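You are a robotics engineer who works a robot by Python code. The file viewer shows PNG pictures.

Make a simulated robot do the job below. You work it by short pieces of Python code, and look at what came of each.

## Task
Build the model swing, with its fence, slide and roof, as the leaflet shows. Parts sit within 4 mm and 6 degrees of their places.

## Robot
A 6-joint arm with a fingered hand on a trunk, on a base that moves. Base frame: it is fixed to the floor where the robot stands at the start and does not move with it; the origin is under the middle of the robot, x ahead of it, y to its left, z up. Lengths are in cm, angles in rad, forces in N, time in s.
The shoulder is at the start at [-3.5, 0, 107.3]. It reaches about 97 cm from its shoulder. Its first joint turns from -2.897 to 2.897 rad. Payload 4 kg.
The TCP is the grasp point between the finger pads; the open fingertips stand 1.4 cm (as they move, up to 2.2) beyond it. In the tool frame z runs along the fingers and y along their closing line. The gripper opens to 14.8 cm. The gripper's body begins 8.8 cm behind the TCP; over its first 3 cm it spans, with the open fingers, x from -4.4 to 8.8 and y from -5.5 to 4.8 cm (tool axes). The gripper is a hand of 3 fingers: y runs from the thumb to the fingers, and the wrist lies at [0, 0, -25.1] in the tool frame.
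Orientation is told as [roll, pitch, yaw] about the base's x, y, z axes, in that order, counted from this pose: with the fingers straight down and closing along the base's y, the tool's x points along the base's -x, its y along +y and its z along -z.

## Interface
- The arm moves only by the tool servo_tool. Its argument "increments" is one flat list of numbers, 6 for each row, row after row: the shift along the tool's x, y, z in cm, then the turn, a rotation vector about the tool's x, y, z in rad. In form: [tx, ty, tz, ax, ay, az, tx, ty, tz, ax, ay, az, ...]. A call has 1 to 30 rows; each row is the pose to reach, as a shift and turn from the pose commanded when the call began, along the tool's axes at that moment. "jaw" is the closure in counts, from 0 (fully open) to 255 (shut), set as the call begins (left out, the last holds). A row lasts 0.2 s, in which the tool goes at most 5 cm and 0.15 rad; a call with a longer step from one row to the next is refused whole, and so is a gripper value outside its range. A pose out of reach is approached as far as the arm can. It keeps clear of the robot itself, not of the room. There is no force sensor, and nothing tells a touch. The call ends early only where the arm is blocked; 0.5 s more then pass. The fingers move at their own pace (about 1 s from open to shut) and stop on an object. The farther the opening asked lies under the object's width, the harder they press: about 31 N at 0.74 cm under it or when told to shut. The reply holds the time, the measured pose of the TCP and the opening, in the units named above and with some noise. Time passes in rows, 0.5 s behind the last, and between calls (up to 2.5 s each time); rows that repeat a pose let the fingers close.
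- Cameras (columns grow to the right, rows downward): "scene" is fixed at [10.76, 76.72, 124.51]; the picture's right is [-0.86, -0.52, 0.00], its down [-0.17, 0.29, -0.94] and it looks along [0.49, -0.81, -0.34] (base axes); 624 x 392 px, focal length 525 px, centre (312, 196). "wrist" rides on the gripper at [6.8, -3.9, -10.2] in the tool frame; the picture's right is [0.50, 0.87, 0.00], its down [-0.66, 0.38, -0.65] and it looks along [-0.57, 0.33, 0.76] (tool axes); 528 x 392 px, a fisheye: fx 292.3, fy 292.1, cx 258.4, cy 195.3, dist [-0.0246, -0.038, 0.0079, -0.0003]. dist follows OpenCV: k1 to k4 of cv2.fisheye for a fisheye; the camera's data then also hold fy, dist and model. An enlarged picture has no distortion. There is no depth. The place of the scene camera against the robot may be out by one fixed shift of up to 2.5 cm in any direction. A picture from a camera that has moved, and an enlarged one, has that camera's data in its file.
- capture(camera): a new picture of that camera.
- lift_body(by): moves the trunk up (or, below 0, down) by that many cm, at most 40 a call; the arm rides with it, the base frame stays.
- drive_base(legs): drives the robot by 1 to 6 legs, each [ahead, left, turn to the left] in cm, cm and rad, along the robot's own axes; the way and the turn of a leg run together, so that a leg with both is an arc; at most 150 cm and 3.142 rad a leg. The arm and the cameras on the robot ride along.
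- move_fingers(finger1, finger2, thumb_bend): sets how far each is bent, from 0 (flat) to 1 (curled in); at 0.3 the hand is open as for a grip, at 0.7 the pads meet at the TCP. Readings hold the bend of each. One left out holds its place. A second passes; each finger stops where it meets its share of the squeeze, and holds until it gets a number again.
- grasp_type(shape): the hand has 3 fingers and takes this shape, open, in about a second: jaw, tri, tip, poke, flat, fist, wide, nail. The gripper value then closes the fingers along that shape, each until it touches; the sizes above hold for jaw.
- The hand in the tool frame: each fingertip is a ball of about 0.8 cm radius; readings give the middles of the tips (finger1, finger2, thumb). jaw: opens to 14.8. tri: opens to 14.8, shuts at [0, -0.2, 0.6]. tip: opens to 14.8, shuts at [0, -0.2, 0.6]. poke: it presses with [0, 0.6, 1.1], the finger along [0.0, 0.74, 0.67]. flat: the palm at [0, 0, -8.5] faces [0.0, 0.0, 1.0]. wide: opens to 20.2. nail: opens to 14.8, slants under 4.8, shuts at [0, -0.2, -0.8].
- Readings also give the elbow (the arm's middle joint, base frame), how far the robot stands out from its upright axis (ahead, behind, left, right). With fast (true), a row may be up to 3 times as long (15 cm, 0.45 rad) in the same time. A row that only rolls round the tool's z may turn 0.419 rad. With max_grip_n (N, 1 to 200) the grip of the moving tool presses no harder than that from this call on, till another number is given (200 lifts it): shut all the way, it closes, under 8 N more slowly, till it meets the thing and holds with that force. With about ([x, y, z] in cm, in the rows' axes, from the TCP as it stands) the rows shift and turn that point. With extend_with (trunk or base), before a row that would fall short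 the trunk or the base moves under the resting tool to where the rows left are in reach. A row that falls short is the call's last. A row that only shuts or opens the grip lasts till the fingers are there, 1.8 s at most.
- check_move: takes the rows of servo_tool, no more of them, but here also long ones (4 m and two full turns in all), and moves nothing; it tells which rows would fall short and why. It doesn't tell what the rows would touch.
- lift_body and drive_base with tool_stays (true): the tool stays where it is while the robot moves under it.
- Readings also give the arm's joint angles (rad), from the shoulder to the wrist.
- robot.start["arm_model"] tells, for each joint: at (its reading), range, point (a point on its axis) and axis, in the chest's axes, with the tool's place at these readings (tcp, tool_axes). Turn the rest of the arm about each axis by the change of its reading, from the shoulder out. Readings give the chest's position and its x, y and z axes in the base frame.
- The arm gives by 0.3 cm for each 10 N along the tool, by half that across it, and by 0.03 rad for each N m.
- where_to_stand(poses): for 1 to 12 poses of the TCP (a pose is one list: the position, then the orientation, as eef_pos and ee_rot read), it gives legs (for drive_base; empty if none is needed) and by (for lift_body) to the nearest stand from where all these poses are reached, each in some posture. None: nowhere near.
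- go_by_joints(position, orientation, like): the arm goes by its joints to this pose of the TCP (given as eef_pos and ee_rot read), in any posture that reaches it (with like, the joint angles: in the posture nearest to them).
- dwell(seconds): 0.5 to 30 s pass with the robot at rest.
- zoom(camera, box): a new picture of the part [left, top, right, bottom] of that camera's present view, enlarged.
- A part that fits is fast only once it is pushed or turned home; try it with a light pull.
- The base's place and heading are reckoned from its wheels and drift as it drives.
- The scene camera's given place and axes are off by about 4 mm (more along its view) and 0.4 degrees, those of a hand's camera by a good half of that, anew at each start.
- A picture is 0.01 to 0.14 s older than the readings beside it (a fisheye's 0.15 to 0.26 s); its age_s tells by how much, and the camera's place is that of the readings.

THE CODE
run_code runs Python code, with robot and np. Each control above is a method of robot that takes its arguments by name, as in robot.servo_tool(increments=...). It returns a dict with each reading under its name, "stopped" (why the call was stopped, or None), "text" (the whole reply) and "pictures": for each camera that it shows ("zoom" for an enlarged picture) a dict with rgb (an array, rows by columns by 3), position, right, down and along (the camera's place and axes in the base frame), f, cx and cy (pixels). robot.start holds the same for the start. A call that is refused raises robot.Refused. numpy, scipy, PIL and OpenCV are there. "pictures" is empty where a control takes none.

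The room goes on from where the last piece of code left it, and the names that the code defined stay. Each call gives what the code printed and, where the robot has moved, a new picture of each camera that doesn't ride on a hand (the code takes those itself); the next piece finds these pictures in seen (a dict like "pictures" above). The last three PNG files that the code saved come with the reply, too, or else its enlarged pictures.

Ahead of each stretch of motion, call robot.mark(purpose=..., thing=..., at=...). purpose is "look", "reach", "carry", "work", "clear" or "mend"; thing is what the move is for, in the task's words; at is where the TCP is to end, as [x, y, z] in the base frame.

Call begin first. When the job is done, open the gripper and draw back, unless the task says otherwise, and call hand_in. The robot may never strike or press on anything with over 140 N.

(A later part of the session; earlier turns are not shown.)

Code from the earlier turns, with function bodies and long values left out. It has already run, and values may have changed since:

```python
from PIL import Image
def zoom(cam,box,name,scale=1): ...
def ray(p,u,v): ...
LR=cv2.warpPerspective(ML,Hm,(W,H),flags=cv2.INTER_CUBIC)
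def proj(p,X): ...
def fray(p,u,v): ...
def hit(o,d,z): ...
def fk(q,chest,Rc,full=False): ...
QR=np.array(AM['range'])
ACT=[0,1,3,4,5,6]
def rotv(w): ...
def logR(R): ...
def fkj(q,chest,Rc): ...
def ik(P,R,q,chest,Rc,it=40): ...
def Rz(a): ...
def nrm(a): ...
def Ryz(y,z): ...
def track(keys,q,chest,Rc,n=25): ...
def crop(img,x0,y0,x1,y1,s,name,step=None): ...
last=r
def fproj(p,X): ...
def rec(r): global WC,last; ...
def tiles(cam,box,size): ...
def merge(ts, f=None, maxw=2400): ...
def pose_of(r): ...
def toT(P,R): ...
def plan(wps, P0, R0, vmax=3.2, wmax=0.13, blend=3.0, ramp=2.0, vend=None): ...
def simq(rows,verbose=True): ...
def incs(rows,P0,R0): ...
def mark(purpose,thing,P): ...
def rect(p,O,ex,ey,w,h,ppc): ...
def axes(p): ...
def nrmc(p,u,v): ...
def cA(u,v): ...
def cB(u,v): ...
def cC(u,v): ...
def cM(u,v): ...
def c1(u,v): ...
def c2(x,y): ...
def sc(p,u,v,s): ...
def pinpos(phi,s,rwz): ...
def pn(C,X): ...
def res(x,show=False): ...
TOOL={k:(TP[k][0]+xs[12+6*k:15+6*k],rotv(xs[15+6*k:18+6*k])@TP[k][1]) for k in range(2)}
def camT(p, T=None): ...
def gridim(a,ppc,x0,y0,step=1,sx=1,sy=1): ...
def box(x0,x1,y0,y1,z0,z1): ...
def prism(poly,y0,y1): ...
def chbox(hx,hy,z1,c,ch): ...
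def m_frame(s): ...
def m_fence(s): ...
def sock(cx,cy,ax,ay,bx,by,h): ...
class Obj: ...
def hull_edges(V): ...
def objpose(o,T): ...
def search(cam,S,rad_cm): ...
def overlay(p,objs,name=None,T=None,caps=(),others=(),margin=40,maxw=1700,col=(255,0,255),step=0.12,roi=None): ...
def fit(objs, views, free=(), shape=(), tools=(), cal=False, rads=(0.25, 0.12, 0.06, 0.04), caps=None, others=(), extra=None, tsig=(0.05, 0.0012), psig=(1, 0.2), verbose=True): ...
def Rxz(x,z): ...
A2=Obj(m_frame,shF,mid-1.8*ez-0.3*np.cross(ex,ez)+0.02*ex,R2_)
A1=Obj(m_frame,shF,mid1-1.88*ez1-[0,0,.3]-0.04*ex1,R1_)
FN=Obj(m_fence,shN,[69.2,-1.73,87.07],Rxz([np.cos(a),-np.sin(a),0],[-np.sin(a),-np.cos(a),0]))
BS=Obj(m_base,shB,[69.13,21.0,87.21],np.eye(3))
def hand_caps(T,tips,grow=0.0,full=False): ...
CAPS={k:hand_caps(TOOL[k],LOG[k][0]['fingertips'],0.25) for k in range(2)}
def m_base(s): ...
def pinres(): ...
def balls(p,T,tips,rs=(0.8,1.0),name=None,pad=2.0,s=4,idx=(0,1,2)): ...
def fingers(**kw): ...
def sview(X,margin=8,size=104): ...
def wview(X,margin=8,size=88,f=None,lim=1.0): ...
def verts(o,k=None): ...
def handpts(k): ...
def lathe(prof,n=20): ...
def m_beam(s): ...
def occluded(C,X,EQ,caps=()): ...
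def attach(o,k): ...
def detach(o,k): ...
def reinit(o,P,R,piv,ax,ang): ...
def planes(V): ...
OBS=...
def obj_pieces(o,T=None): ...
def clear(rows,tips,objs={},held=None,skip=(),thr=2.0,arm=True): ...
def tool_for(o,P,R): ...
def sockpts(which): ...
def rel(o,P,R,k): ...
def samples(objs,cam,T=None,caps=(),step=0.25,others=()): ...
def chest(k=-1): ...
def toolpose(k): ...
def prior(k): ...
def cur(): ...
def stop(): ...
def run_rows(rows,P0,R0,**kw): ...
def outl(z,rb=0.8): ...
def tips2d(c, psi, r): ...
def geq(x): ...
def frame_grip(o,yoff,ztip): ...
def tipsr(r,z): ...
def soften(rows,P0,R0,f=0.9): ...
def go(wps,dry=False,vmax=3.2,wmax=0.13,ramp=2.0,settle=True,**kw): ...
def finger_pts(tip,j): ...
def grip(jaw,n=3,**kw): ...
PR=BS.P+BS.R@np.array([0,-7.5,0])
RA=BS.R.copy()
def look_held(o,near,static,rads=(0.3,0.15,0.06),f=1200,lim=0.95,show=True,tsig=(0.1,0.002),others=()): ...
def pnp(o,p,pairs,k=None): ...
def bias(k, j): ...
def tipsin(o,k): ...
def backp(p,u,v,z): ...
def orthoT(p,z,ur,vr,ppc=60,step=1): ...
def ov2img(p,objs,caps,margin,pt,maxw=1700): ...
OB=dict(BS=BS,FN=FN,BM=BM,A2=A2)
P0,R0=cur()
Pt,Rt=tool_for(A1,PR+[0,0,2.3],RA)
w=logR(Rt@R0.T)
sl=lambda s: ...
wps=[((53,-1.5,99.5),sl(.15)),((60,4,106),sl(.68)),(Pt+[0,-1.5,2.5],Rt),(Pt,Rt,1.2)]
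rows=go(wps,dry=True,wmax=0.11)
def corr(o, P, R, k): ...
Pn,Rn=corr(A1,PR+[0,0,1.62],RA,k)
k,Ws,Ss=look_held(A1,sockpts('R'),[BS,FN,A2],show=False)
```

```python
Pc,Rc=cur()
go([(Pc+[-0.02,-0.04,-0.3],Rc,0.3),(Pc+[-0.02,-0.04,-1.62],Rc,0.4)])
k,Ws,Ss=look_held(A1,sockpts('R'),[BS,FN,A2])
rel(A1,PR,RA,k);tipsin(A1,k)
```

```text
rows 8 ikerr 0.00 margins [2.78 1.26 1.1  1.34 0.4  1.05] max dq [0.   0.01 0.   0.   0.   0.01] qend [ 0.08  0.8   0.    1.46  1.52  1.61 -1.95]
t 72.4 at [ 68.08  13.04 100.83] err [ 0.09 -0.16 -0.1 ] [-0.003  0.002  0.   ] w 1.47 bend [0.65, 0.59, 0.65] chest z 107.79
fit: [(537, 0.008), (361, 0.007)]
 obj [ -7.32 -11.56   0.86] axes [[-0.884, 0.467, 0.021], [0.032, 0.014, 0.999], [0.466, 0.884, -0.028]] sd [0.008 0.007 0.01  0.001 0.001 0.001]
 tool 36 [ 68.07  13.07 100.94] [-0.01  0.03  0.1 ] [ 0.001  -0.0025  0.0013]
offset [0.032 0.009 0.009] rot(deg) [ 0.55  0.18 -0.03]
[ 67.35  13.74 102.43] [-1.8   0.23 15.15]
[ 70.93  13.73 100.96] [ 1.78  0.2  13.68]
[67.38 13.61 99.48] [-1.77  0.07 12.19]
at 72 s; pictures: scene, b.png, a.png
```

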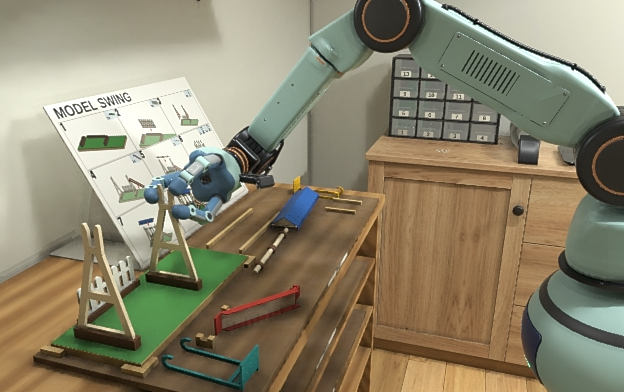

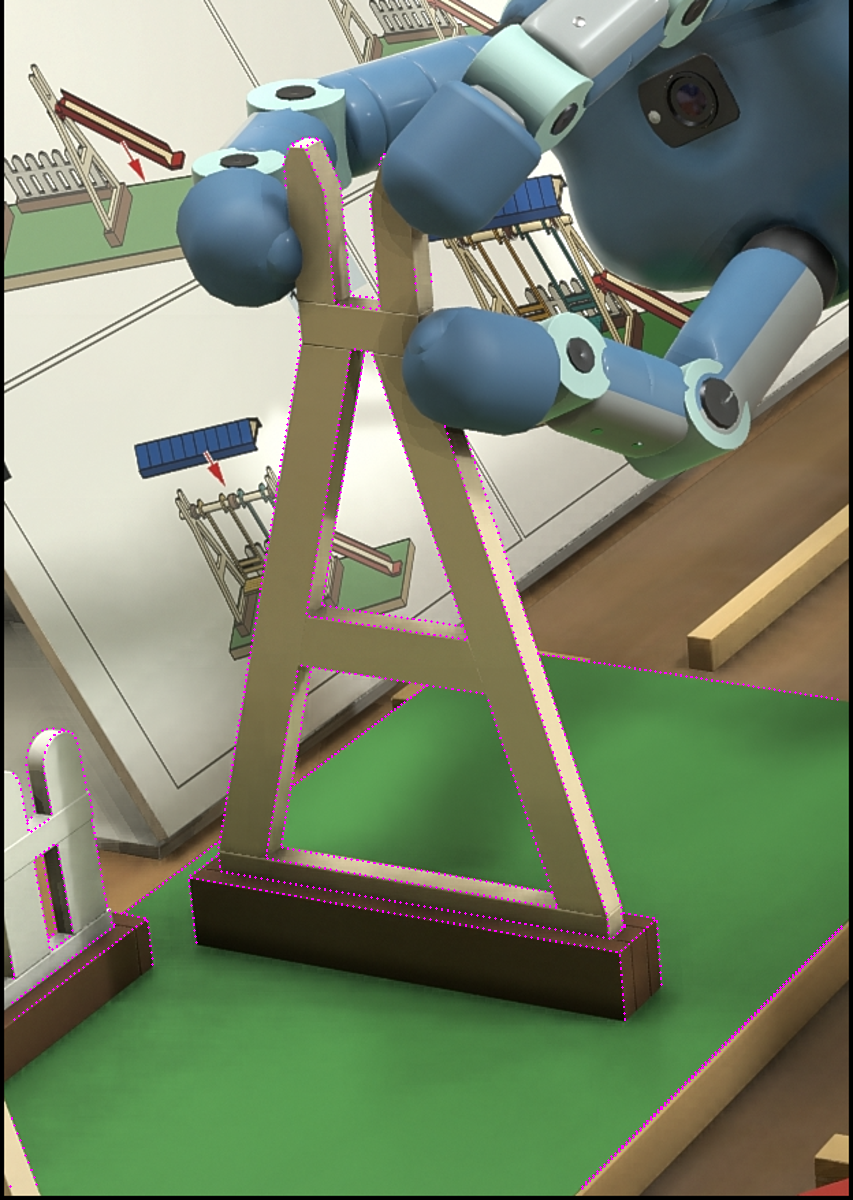

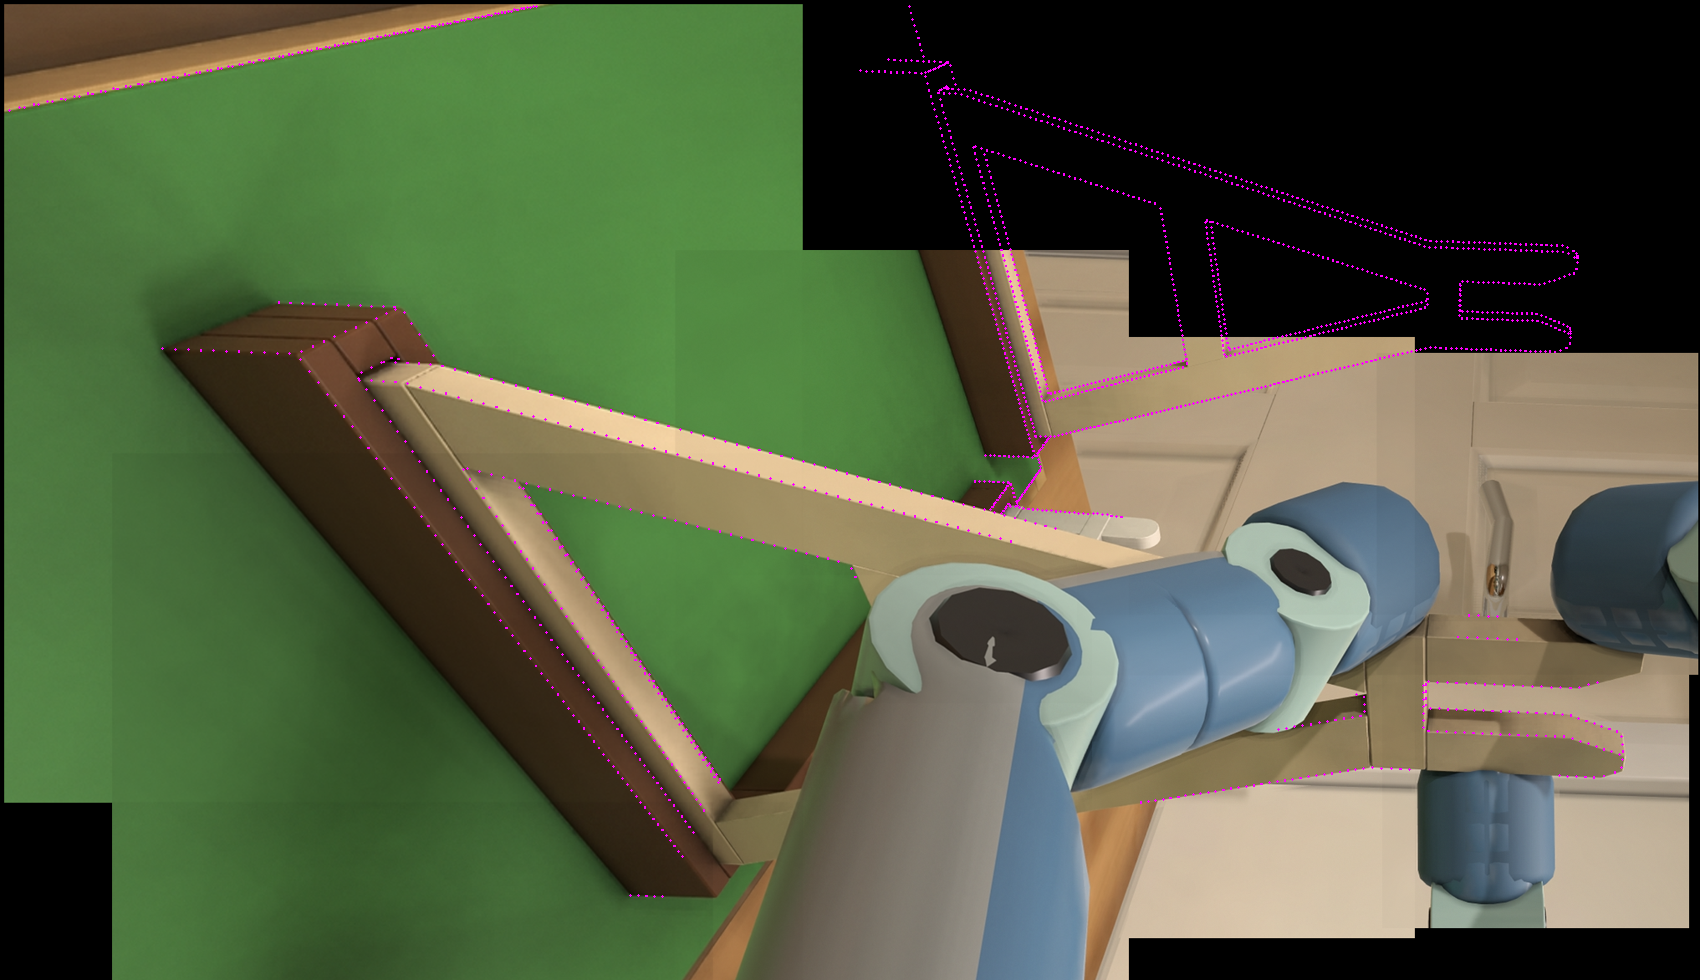

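```python
X=np.concatenate(OBS['slide']);print(X.round(1))
Sl=sview(X,6,size=80)
im=Image.fromarray(Sl['rgb']);print(im.size);im.resize((1700,int(1700*im.size[1]/im.size[0]))).save('a.png')
print(type(LR), getattr(LR,'size',None), getattr(LR,'shape',None))
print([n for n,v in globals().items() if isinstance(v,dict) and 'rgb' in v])
```

```text
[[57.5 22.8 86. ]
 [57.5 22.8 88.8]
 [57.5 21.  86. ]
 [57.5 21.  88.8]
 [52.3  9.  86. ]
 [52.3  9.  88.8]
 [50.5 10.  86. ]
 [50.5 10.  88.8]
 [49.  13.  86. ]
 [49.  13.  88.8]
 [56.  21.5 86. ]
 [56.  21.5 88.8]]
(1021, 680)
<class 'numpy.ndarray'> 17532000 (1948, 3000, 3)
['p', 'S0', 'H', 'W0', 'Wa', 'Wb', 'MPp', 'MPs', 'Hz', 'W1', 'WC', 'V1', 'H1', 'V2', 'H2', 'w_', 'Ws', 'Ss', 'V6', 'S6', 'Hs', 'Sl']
at 72 s; pictures: a.png
```

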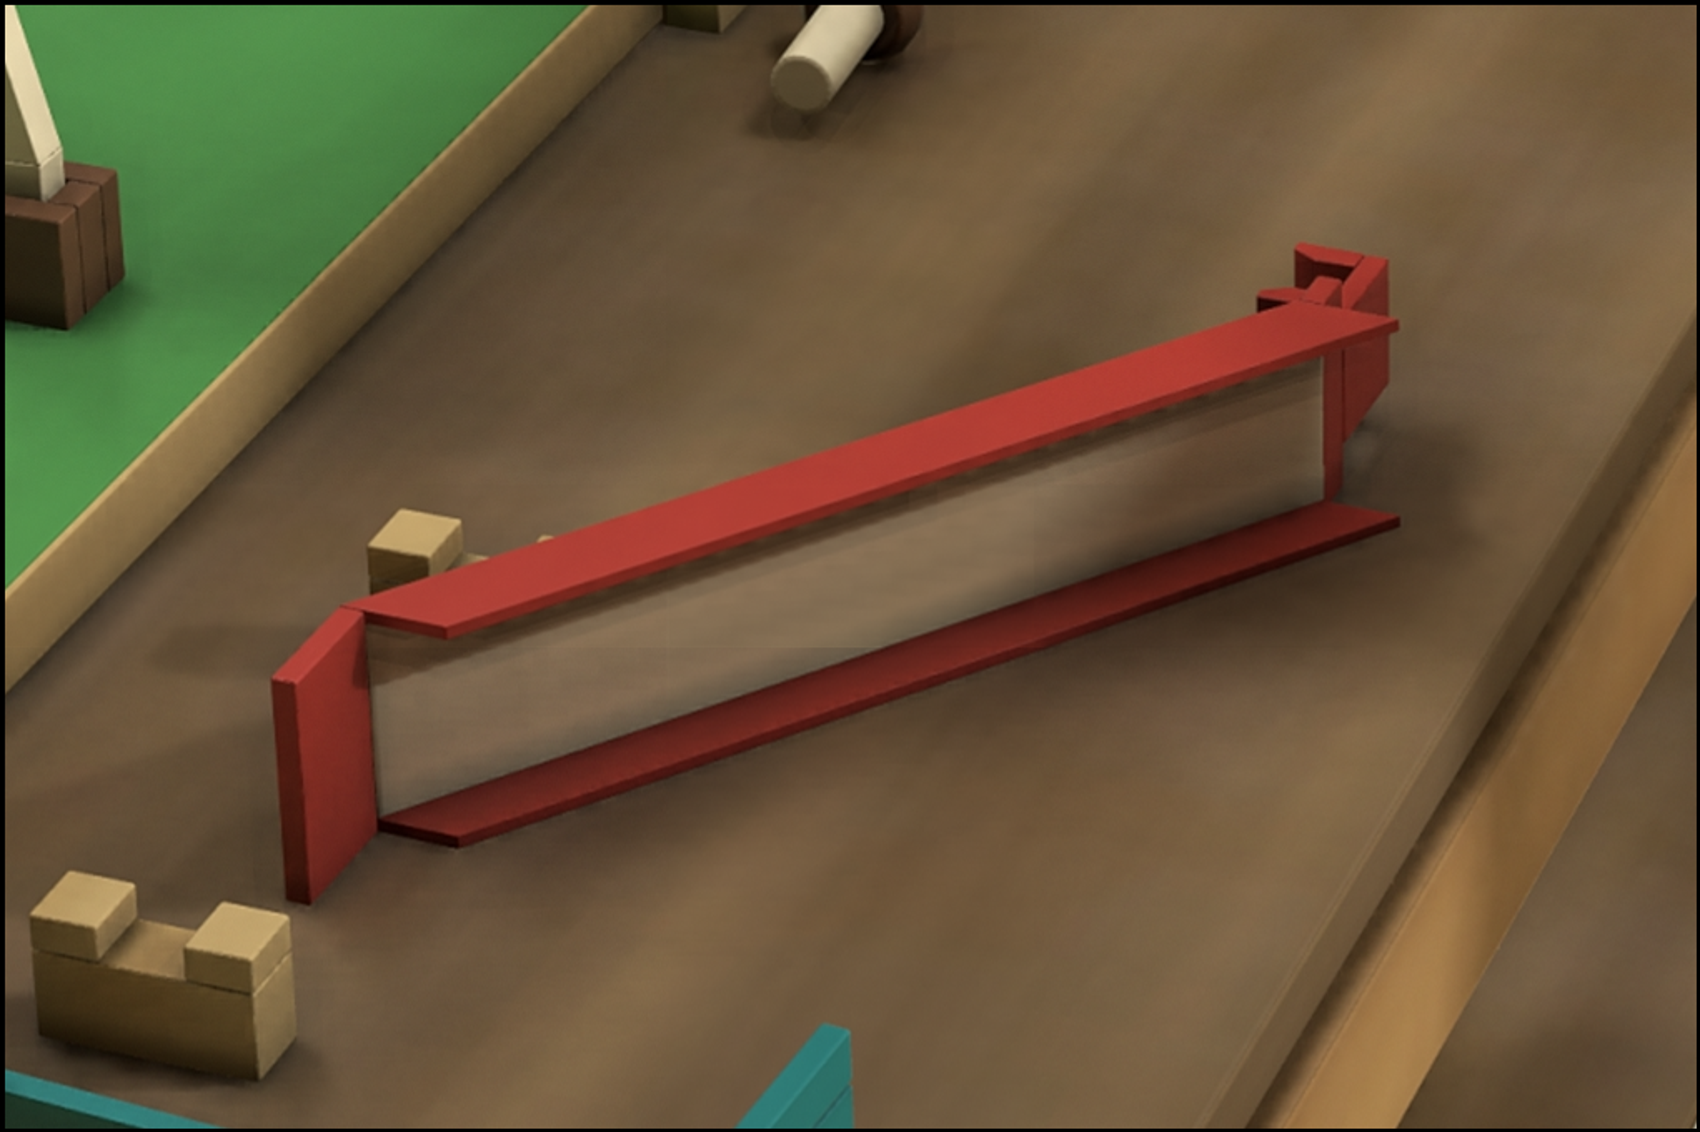

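```python
Image.fromarray(LR).resize((1800,1169)).save('a.png')
for n in ['W0','Wa','Wb','W1','V1','V2','V6','H','H1','H2','Hz','Hs','S6','w_']:
    p=globals()[n]
    try:
        c=camT(p);q=proj(c,np.array([[54,16,87.],[51.5,9.5,87.5]]));print(n,p['rgb'].shape,c['position'].round(1),q.round(0).tolist(),round(c['f']))
    except Exception as e: print(n,'err',e)
```

```text
W0 (392, 528, 3) [ 28.1  73.2 125.7] [[230.0, 260.0], [249.0, 247.0]] 292
Wa (528, 528, 3) [ 28.1  73.2 125.7] [[-150.0, 240.0], [-94.0, 201.0]] 879
Wb (528, 528, 3) [ 28.1  73.2 125.7] [[276.0, 337.0], [341.0, 292.0]] 1024
W1 (392, 528, 3) [ 28.1  73.2 125.7] [[230.0, 260.0], [249.0, 247.0]] 292
V1 (1968, 2058, 3) [ 38.8 -36.  120.6] [[1950.0, 1402.0], [1902.0, 1301.0]] 1500
V2 (2186, 2800, 3) [ 59.5 -13.9 109.1] [[3267.0, 1103.0], [3299.0, 726.0]] 1491
V6 (3000, 2259, 3) [ 65.7  14.4 103.7] [[7296.0, 6460.0], [-5523.0, -2028.0]] 981
H (662, 978, 3) [ 28.1  73.2 125.7] [[543.0, 1307.0], [743.0, 1169.0]] 3148
H1 (690, 948, 3) [ 28.1  73.2 125.7] [[-327.0, 1870.0], [-127.0, 1732.0]] 3148
H2 (931, 1002, 3) [ 28.1  73.2 125.7] [[525.0, 1571.0], [725.0, 1433.0]] 3148
Hz (392, 624, 3) [ 28.1  73.2 125.7] [[-436.0, 977.0], [-332.0, 905.0]] 1645
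Hs (392, 624, 3) [ 28.1  73.2 125.7] [[1188.0, 681.0], [1375.0, 553.0]] 2938
S6 (734, 624, 3) [ 28.1  73.2 125.7] [[1233.0, 545.0], [1433.0, 407.0]] 3148
w_ (392, 528, 3) [ 28.1  73.2 125.7] [[230.0, 260.0], [249.0, 247.0]] 292
at 72 s; pictures: a.png
```

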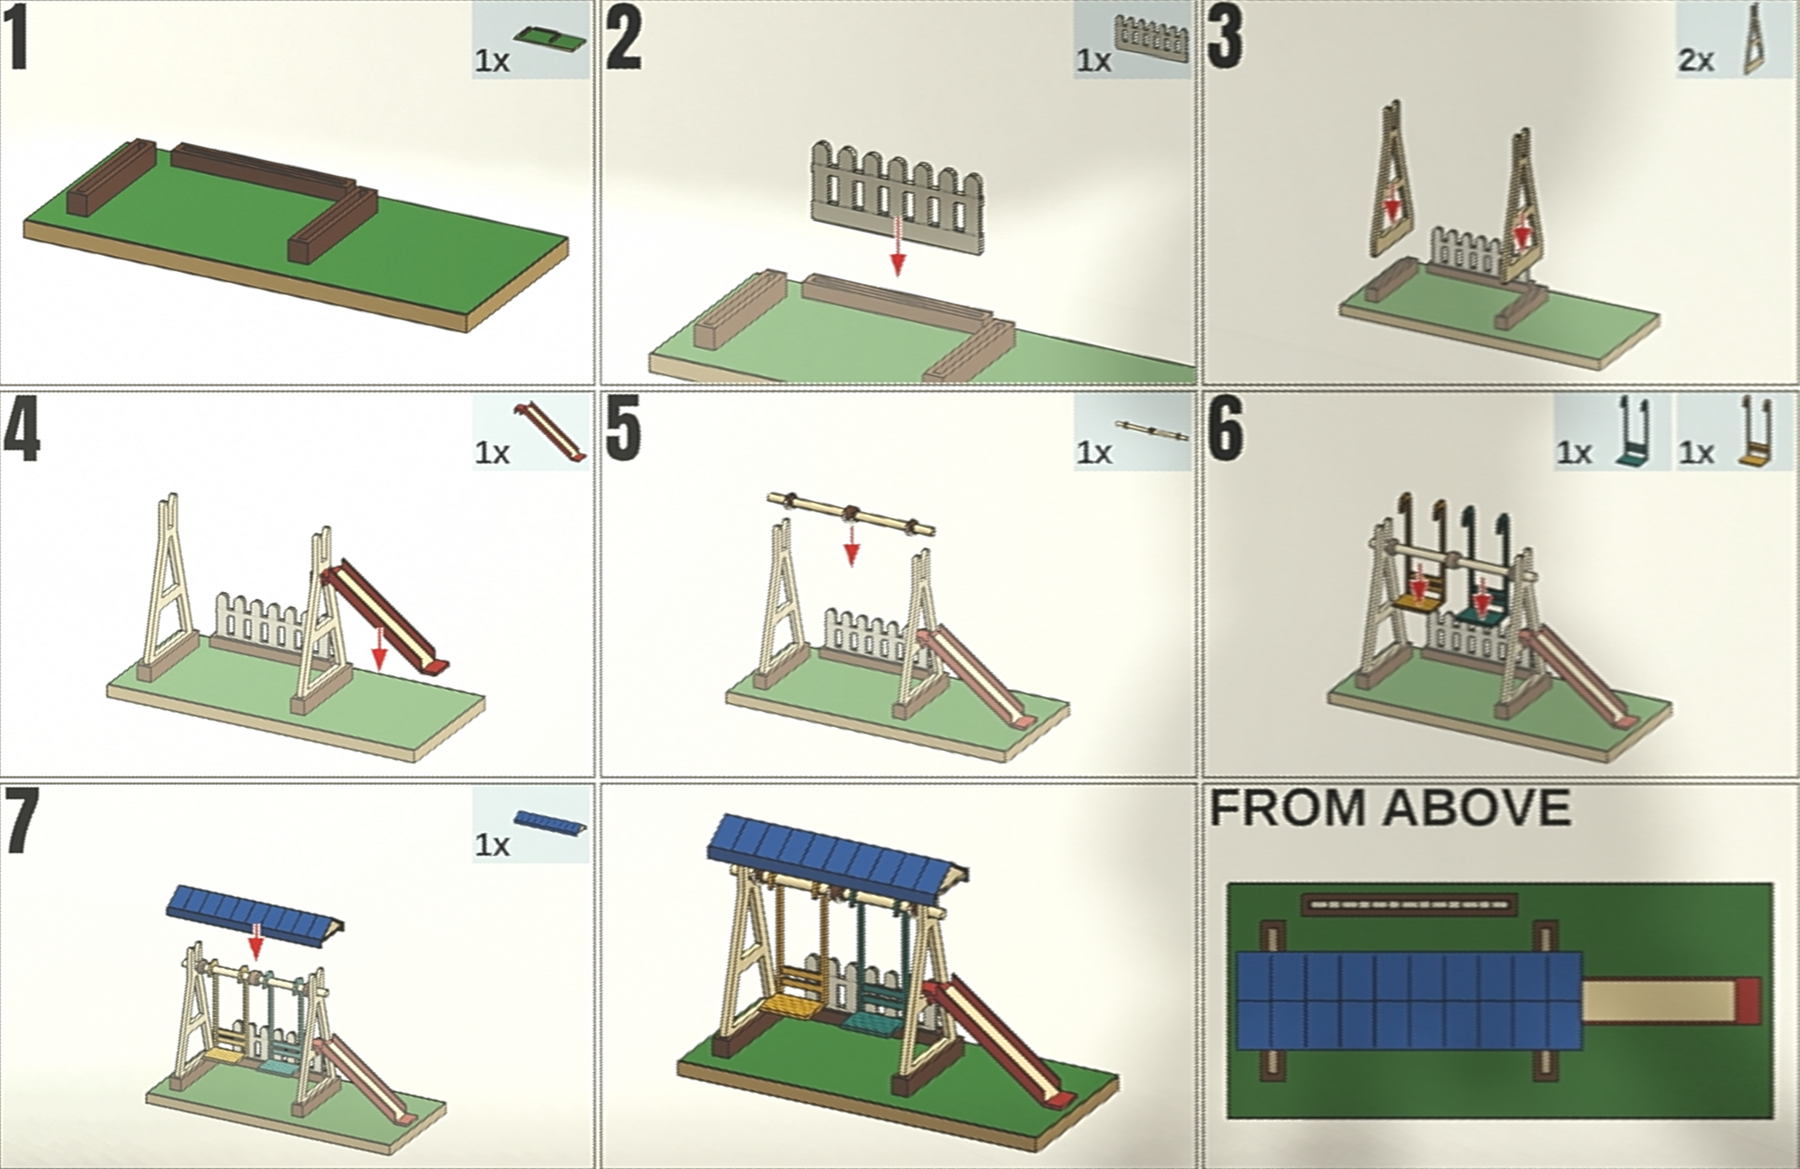

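```python
s=1021/1700
def bp(x,y,z): return backp(Sl,x*s-.5,y*s-.5,z)
# height from vertical edges
for top,bot in [((296,683),(308,903)),((447,628),(458,848)),((1398,321),(1399,525))]:
    B=bp(*bot,86.1);zs=np.linspace(88,89.5,151);d=[np.linalg.norm(bp(*top,z)[:2]-B[:2]) for z in zs];print(B.round(2),zs[np.argmin(d)],min(d))
orthoT(Sl,88.7,(48,59),(7,24),ppc=95).save('a.png')
zz=zoom('scene',[285,278,309,302],'b.png',2)
```

```text
[57.85 21.75 86.1 ] 88.63 0.02989338573736231
[56.86 20.42 86.1 ] 88.66 0.021203543708440437
[49.85 11.63 86.1 ] 88.63 0.0064029561429724755
at 72 s; pictures: a.png, b.png
```

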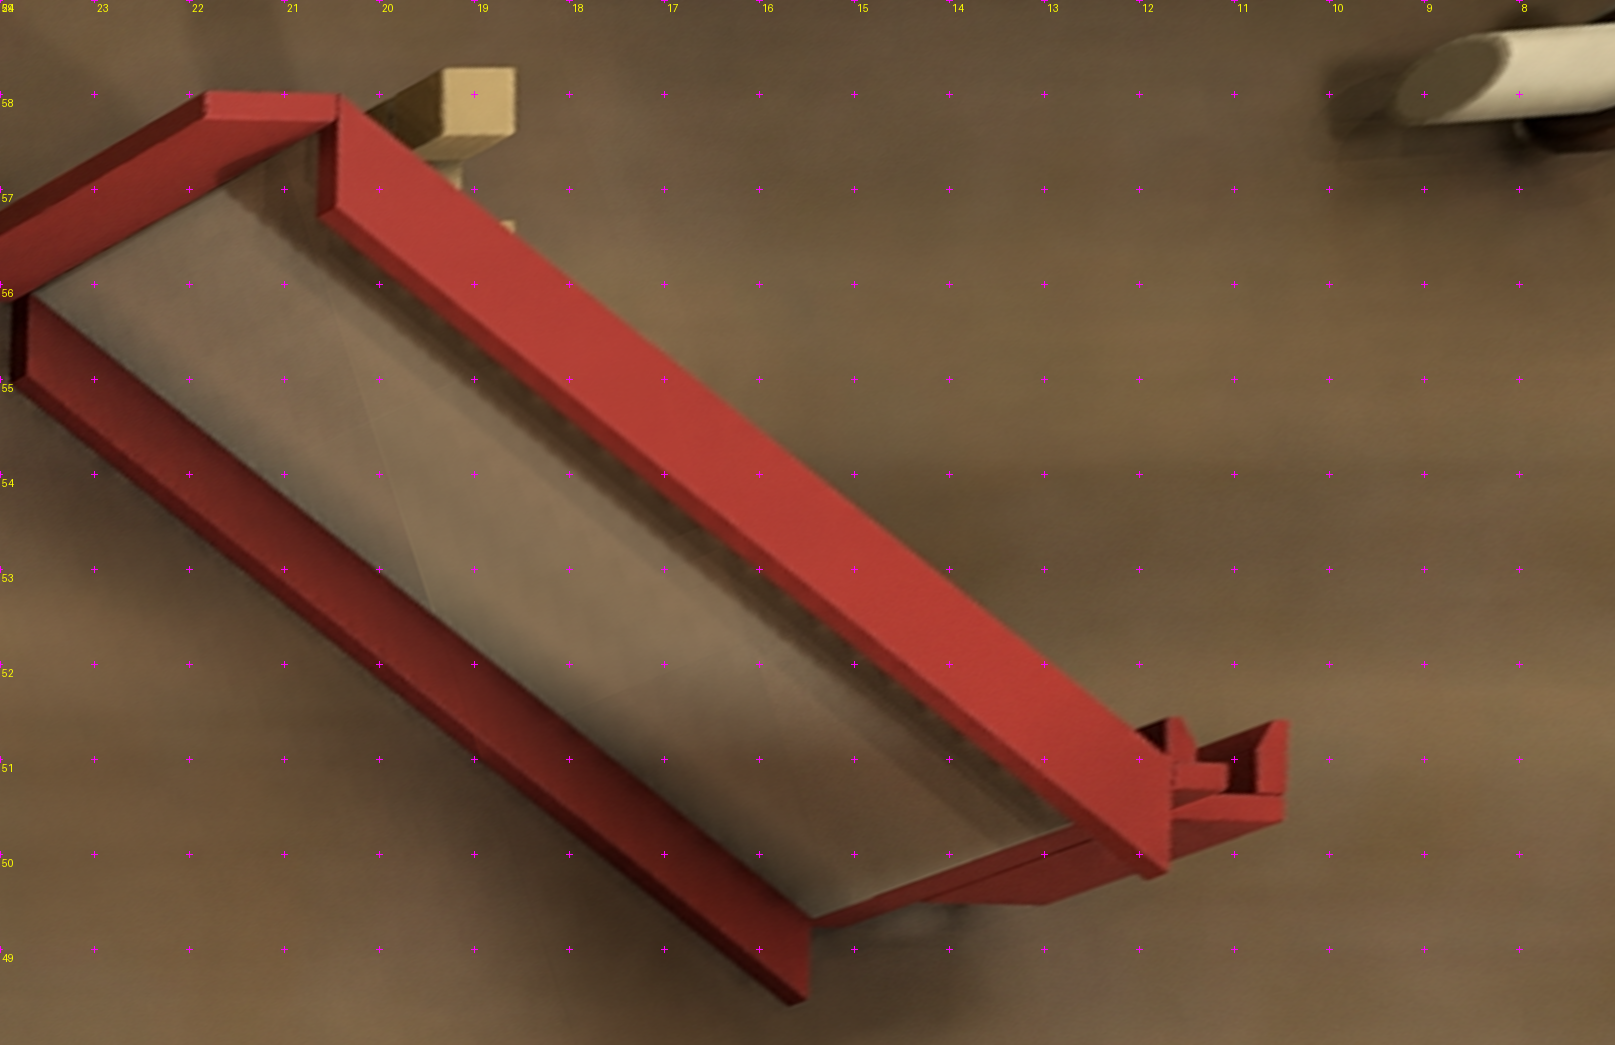

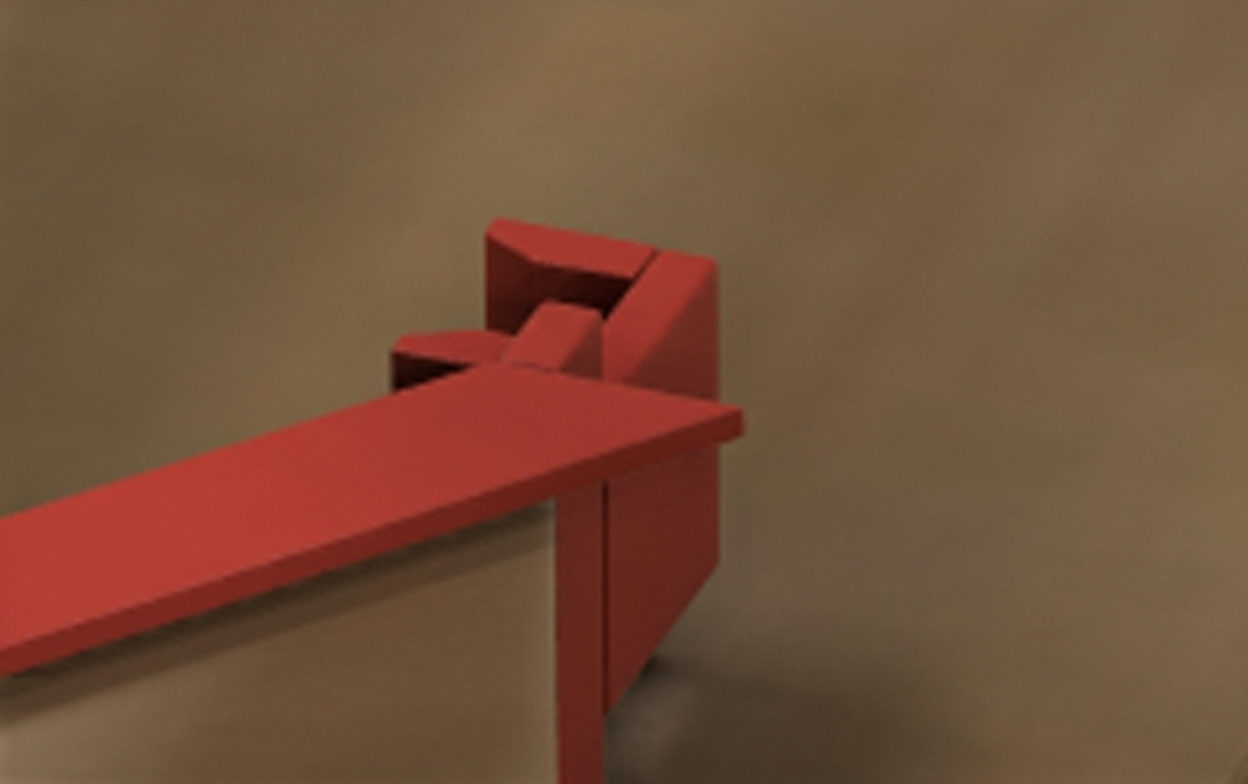

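```python
def prx(poly,x0,x1): return np.array([[x,y,z] for x in(x0,x1) for y,z in poly],float)
def m_slide(s):
    w=s['w'];y0=s['y0'];y1=s['y1'];H=s['H'];t=0.3;hw=s['hw'];g=s['g'];yo=s['yo'];zl=s['zl']
    o=[prx([(y0,H),(y1,0),(y1,t),(y0,H+t)],-w+s['rt'],w-s['rt'])]
    for a,b in((-w,-w+s['rt']),(w-s['rt'],w)): o.append(prx([(y0,H),(y1,0),(y1,s['rh']),(y0,H+s['rh'])],a,b))
    o+=[box(-w,w,s['y2'],y1,0,t),box(-w,w,y0,s['yp'],H,H+t),box(-hw,hw,s['yp'],yo,H,H+t)]
    o+=[prx([(g,H),(yo,H),(yo,zl),(g+s['cy'],zl),(g,zl+s['cz'])],-hw,hw),prx([(-s['gi'],H),(-s['yi'],H),(-s['yi'],zl),(-s['gi']-s['cy'],zl),(-s['gi'],zl+s['cz'])],-hw,hw)]
    return o
SLD=Obj(m_slide,dict(w=1.27,y0=-1.15,y1=-9.9,y2=-11.3,H=6.9,hw=0.9,g=0.3,gi=0.3,yo=0.6,yi=0.6,yp=-0.6,zl=6.1,rt=0.15,rh=1.2,cy=0.17,cz=0.3),np.array([57.9,10.5,87.37]),np.array([[0,0,-1],[0,-1,0],[-1,0,0.]]).T@np.eye(3))
SLD.R=Rz(-0.012)@SLD.R
print(np.linalg.det(SLD.R))
c_=camT(zz|{'ks':k}) if False else None
zz['ks']=k
for px in [(718,262),(718,562),(608,712),(603,312),(605,385)]:
    c_=camT(zz);d=ray(c_,px[0]/2,px[1]/2);X=c_['position']+d*(50.72-c_['position'][0])/d[0];print(px,X.round(2))
overlay(Sl,[SLD],'a.png',margin=30,step=0.08)
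```

```text
0.9999999999999999
(718, 262) [50.72  9.45 88.07]
(718, 562) [50.72  9.47 86.53]
(608, 712) [50.72 10.97 86.59]
(603, 312) [50.72 10.98 88.63]
(605, 385) [50.72 10.97 88.25]
at 72 s; pictures: a.png
```

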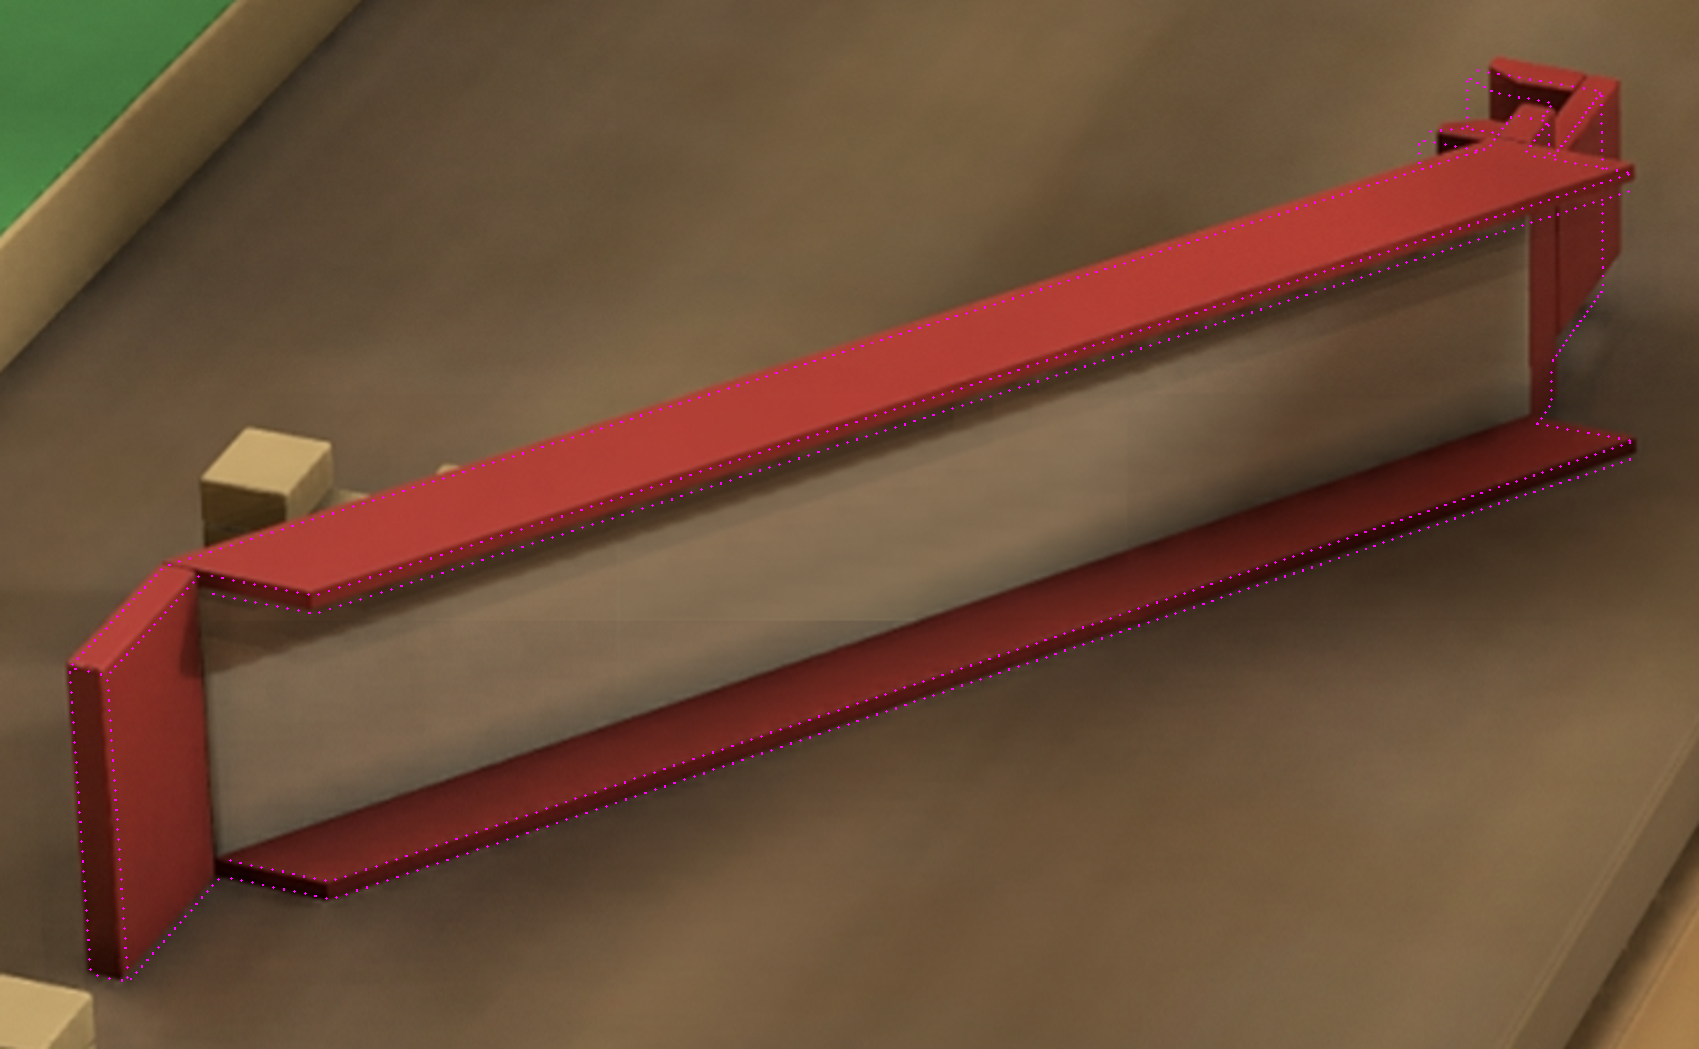

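```python
def m_slide(s):
    w=s['w'];y0=s['y0'];y1=s['y1'];H=s['H'];t=s['t'];hw=s['hw'];g=s['g'];yo=s['yo'];zl=s['zl']
    o=[prx([(y0,H),(y1,0),(y1,t),(y0,H+t)],-w+s['rt'],w-s['rt'])]
    for a,b in((-w,-w+s['rt']),(w-s['rt'],w)): o.append(prx([(y0,H),(y1,0),(y1,s['rh']),(y0,H+s['rh'])],a,b))
    o+=[box(-w,w,s['y2'],y1,0,t),box(-w,w,y0,s['yp'],H,H+t),box(-hw,hw,s['yp'],yo,H,H+t)]
    o+=[prx([(g,H),(yo,H),(yo,zl),(g+s['cy'],zl),(g,zl+s['cz'])],-hw,hw),prx([(-g,H),(-s['yi'],H),(-s['yi'],zl),(-g-s['cy'],zl),(-g,zl+s['cz'])],-hw,hw)]
    return o
SLD.fn=m_slide
SLD.sh=dict(w=1.27,y0=-1.45,y1=-10.2,y2=-11.6,H=6.85,t=0.3,hw=0.76,g=0.38,yo=0.7,yi=0.7,yp=-0.8,zl=6.1,rt=0.15,rh=1.2,cy=0.17,cz=0.3)
SLD.P=np.array([57.93,10.17,87.37])
sh=SLD.sh
ex=lambda:[(SLD.P[2]-sh['w']-86.1)/0.005,SLD.R[2,1]/0.001,SLD.R[2,2]/0.001]
fit([SLD],[Sl,zz],free=[SLD],shape=[(sh,n) for n in sh],rads=(0.15,0.08,0.04,0.03),extra=ex)
overlay(Sl,[SLD],'a.png',margin=30,step=0.08);overlay(zz,[SLD],'b.png',margin=300,step=0.03)
```

```text
fit: [(315, 0.002), (75, 0.004)]
 obj [57.81 10.17 87.39] axes [[0.0, 0.0, -1.0], [-0.022, -1.0, -0.0], [-1.0, 0.022, -0.0]] sd [0.077 0.05  0.006 0.001 0.001 0.007]
 shape {'w0': np.float64(1.289), 'y01': np.float64(-1.295), 'y12': np.float64(-10.234), 'y23': np.float64(-11.622), 'H4': np.float64(6.847), 't5': np.float64(0.278), 'hw6': np.float64(0.779), 'g7': np.float64(0.439), 'yo8': np.float64(0.752), 'yi9': np.float64(0.688), 'yp10': np.float64(-0.718), 'zl11': np.float64(6.048), 'rt12': np.float64(0.138), 'rh13': np.float64(1.2), 'cy14': np.float64(0.169), 'cz15': np.float64(0.318)}
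at 72 s; pictures: a.png, b.png
```

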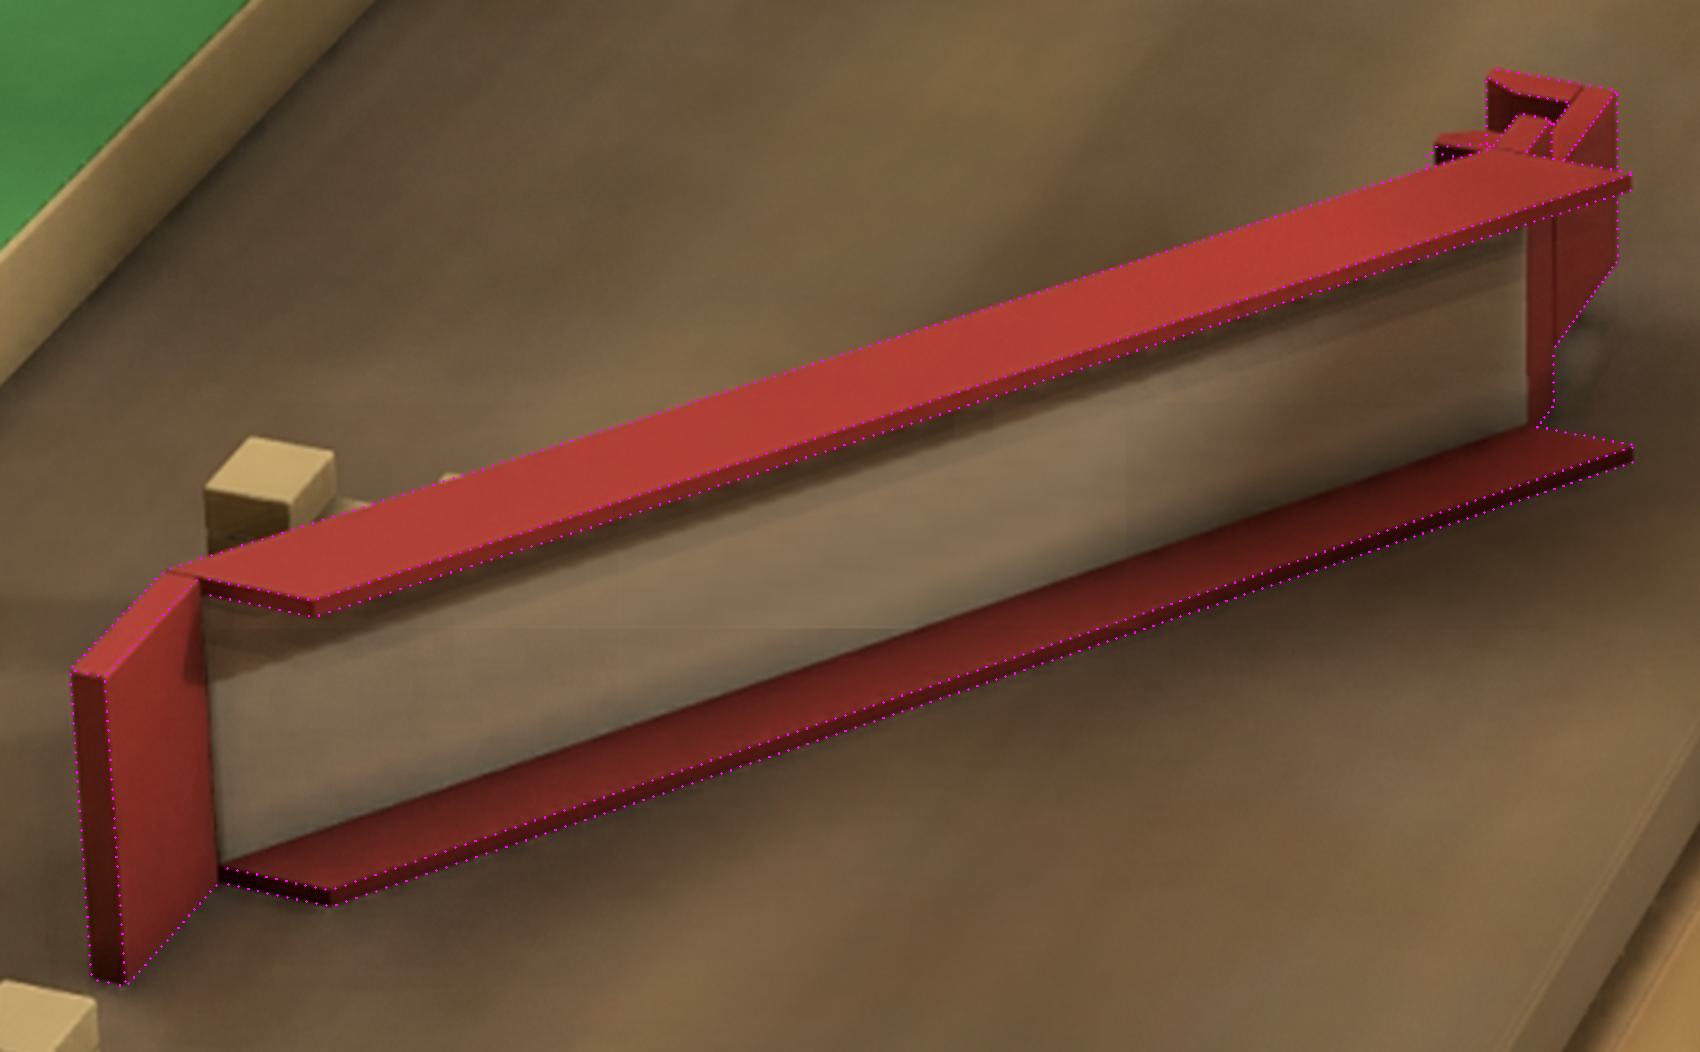

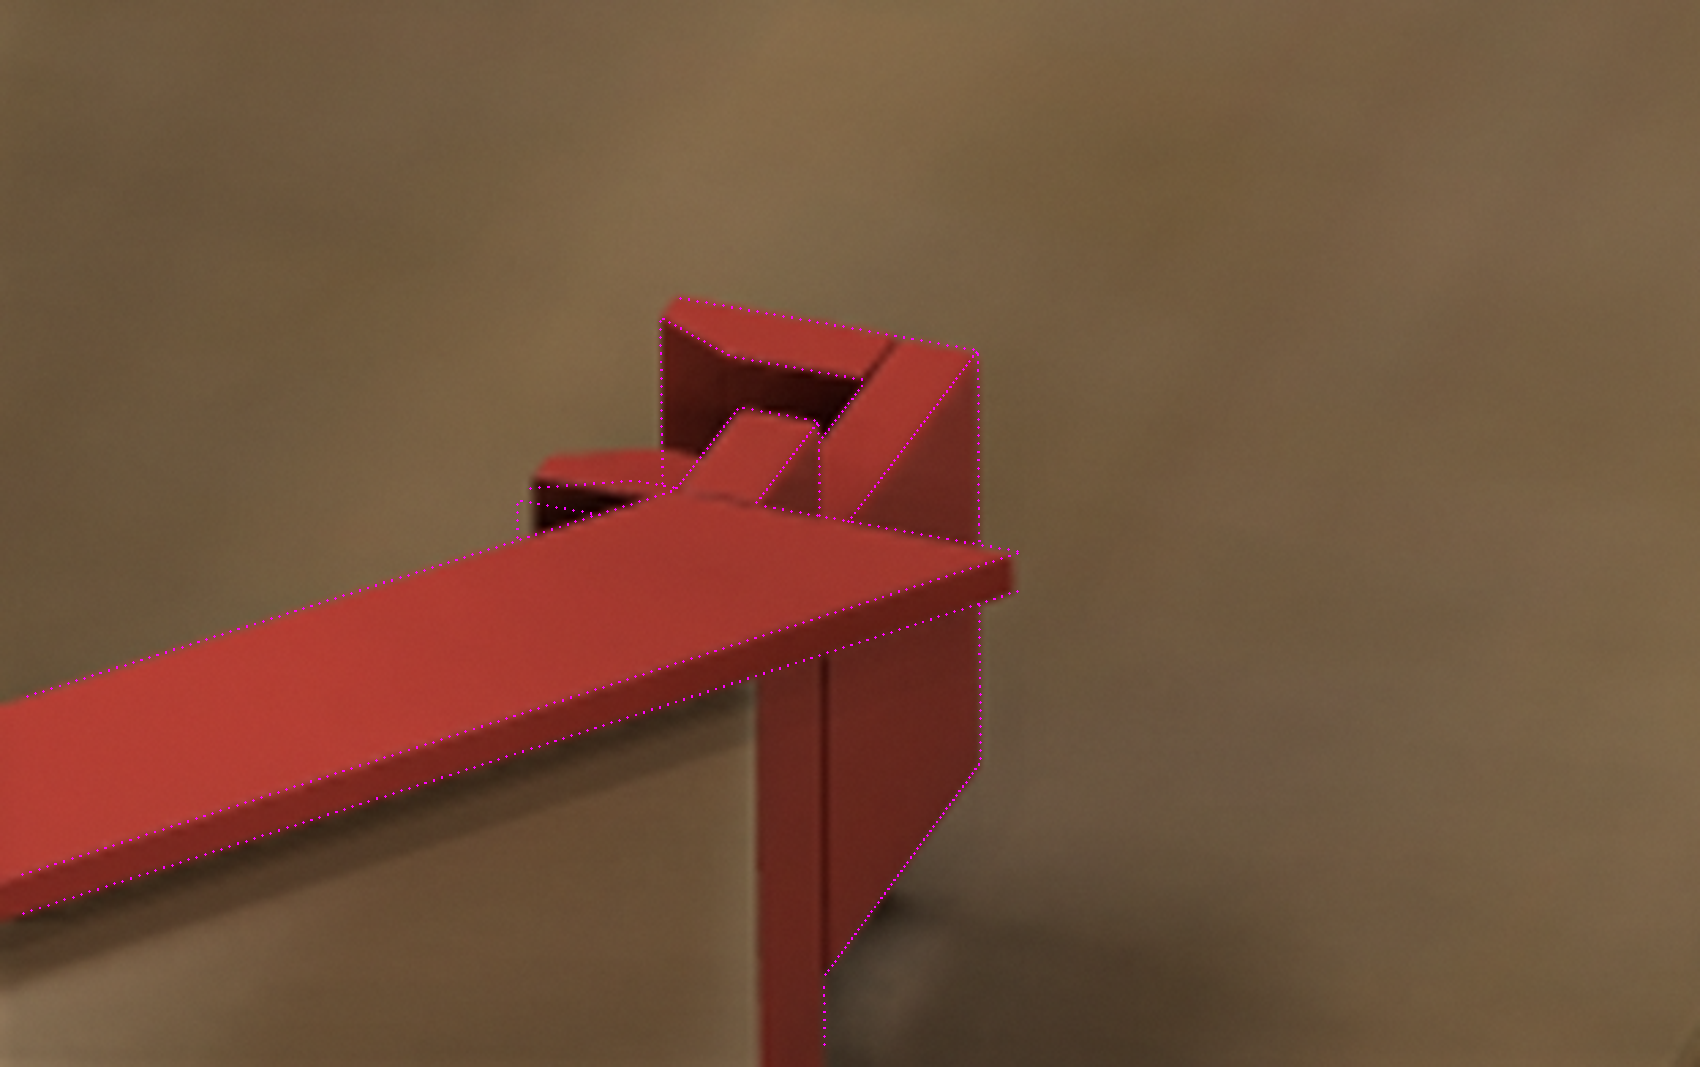

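```python
d=0.15
SLD.P=SLD.P+d*SLD.R[:,1]
for n in ('y0','y1','y2','yp','yo'): sh[n]-=d
sh['g']=0.29;sh['yi']=0.6
fit([SLD],[Sl,zz],free=[SLD],shape=[(sh,n) for n in sh],rads=(0.08,0.04,0.03),extra=ex)
overlay(zz,[SLD],'b.png',margin=300,step=0.03)
print({n:[V.min(0).round(1).tolist()+V.max(0).round(1).tolist() for V in Vs] for n,Vs in OBS.items()})
print(QR, ACT)
```

```text
fit: [(317, 0.002), (78, 0.004)]
 obj [57.79 10.04 87.39] axes [[0.0, 0.0, -1.0], [-0.024, -1.0, -0.0], [-1.0, 0.024, -0.0]] sd [0.077 0.048 0.006 0.001 0.001 0.007]
 shape {'w0': np.float64(1.289), 'y01': np.float64(-1.411), 'y12': np.float64(-10.365), 'y23': np.float64(-11.752), 'H4': np.float64(6.824), 't5': np.float64(0.277), 'hw6': np.float64(0.78), 'g7': np.float64(0.319), 'yo8': np.float64(0.632), 'yi9': np.float64(0.665), 'yp10': np.float64(-0.831), 'zl11': np.float64(6.026), 'rt12': np.float64(0.138), 'rh13': np.float64(1.199), 'cy14': np.float64(0.161), 'cz15': np.float64(0.32)}
{'tray': [[48.1, -37.3, 84.0, 76.1, 34.2, 86.1]], 'table': [[47.7, -41.0, 60.0, 96.0, 42.0, 84.9]], 'plate': [[62.5, 1.0, 86.0, 75.6, 31.1, 87.2]], 'leaflet': [[78.2, -34.5, 85.0, 94.9, 8.3, 113.0]], 'roof': [[58.3, -32.5, 86.0, 65.7, -13.0, 88.8]], 'teal': [[49.5, 27.3, 86.0, 61.0, 31.8, 88.0], [49.5, 27.3, 86.0, 50.5, 31.8, 89.5]], 'yellow': [[55.5, -34.0, 86.0, 66.8, -30.0, 88.0], [65.8, -34.0, 86.0, 66.8, -30.0, 89.5]], 'slide': [[49.0, 9.0, 86.0, 57.5, 22.8, 88.8]], 'vblocks': [[56.2, 24.3, 86.0, 58.8, 25.6, 87.7], [56.2, 17.0, 86.0, 58.8, 18.3, 87.7]], 'rails': [[71.5, -20.5, 86.0, 72.2, -1.5, 86.9], [64.9, -20.5, 86.0, 65.6, -1.5, 86.9]]}
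[[-2.86234  2.86234]
 [-1.46608  2.05949]
 [ 0.       0.     ]
 [ 0.03491  2.56563]
 [-2.86234  2.86234]
 [-2.00713  2.00713]
 [-3.00197  3.00197]] [0, 1, 3, 4, 5, 6]
at 72 s; pictures: b.png
```

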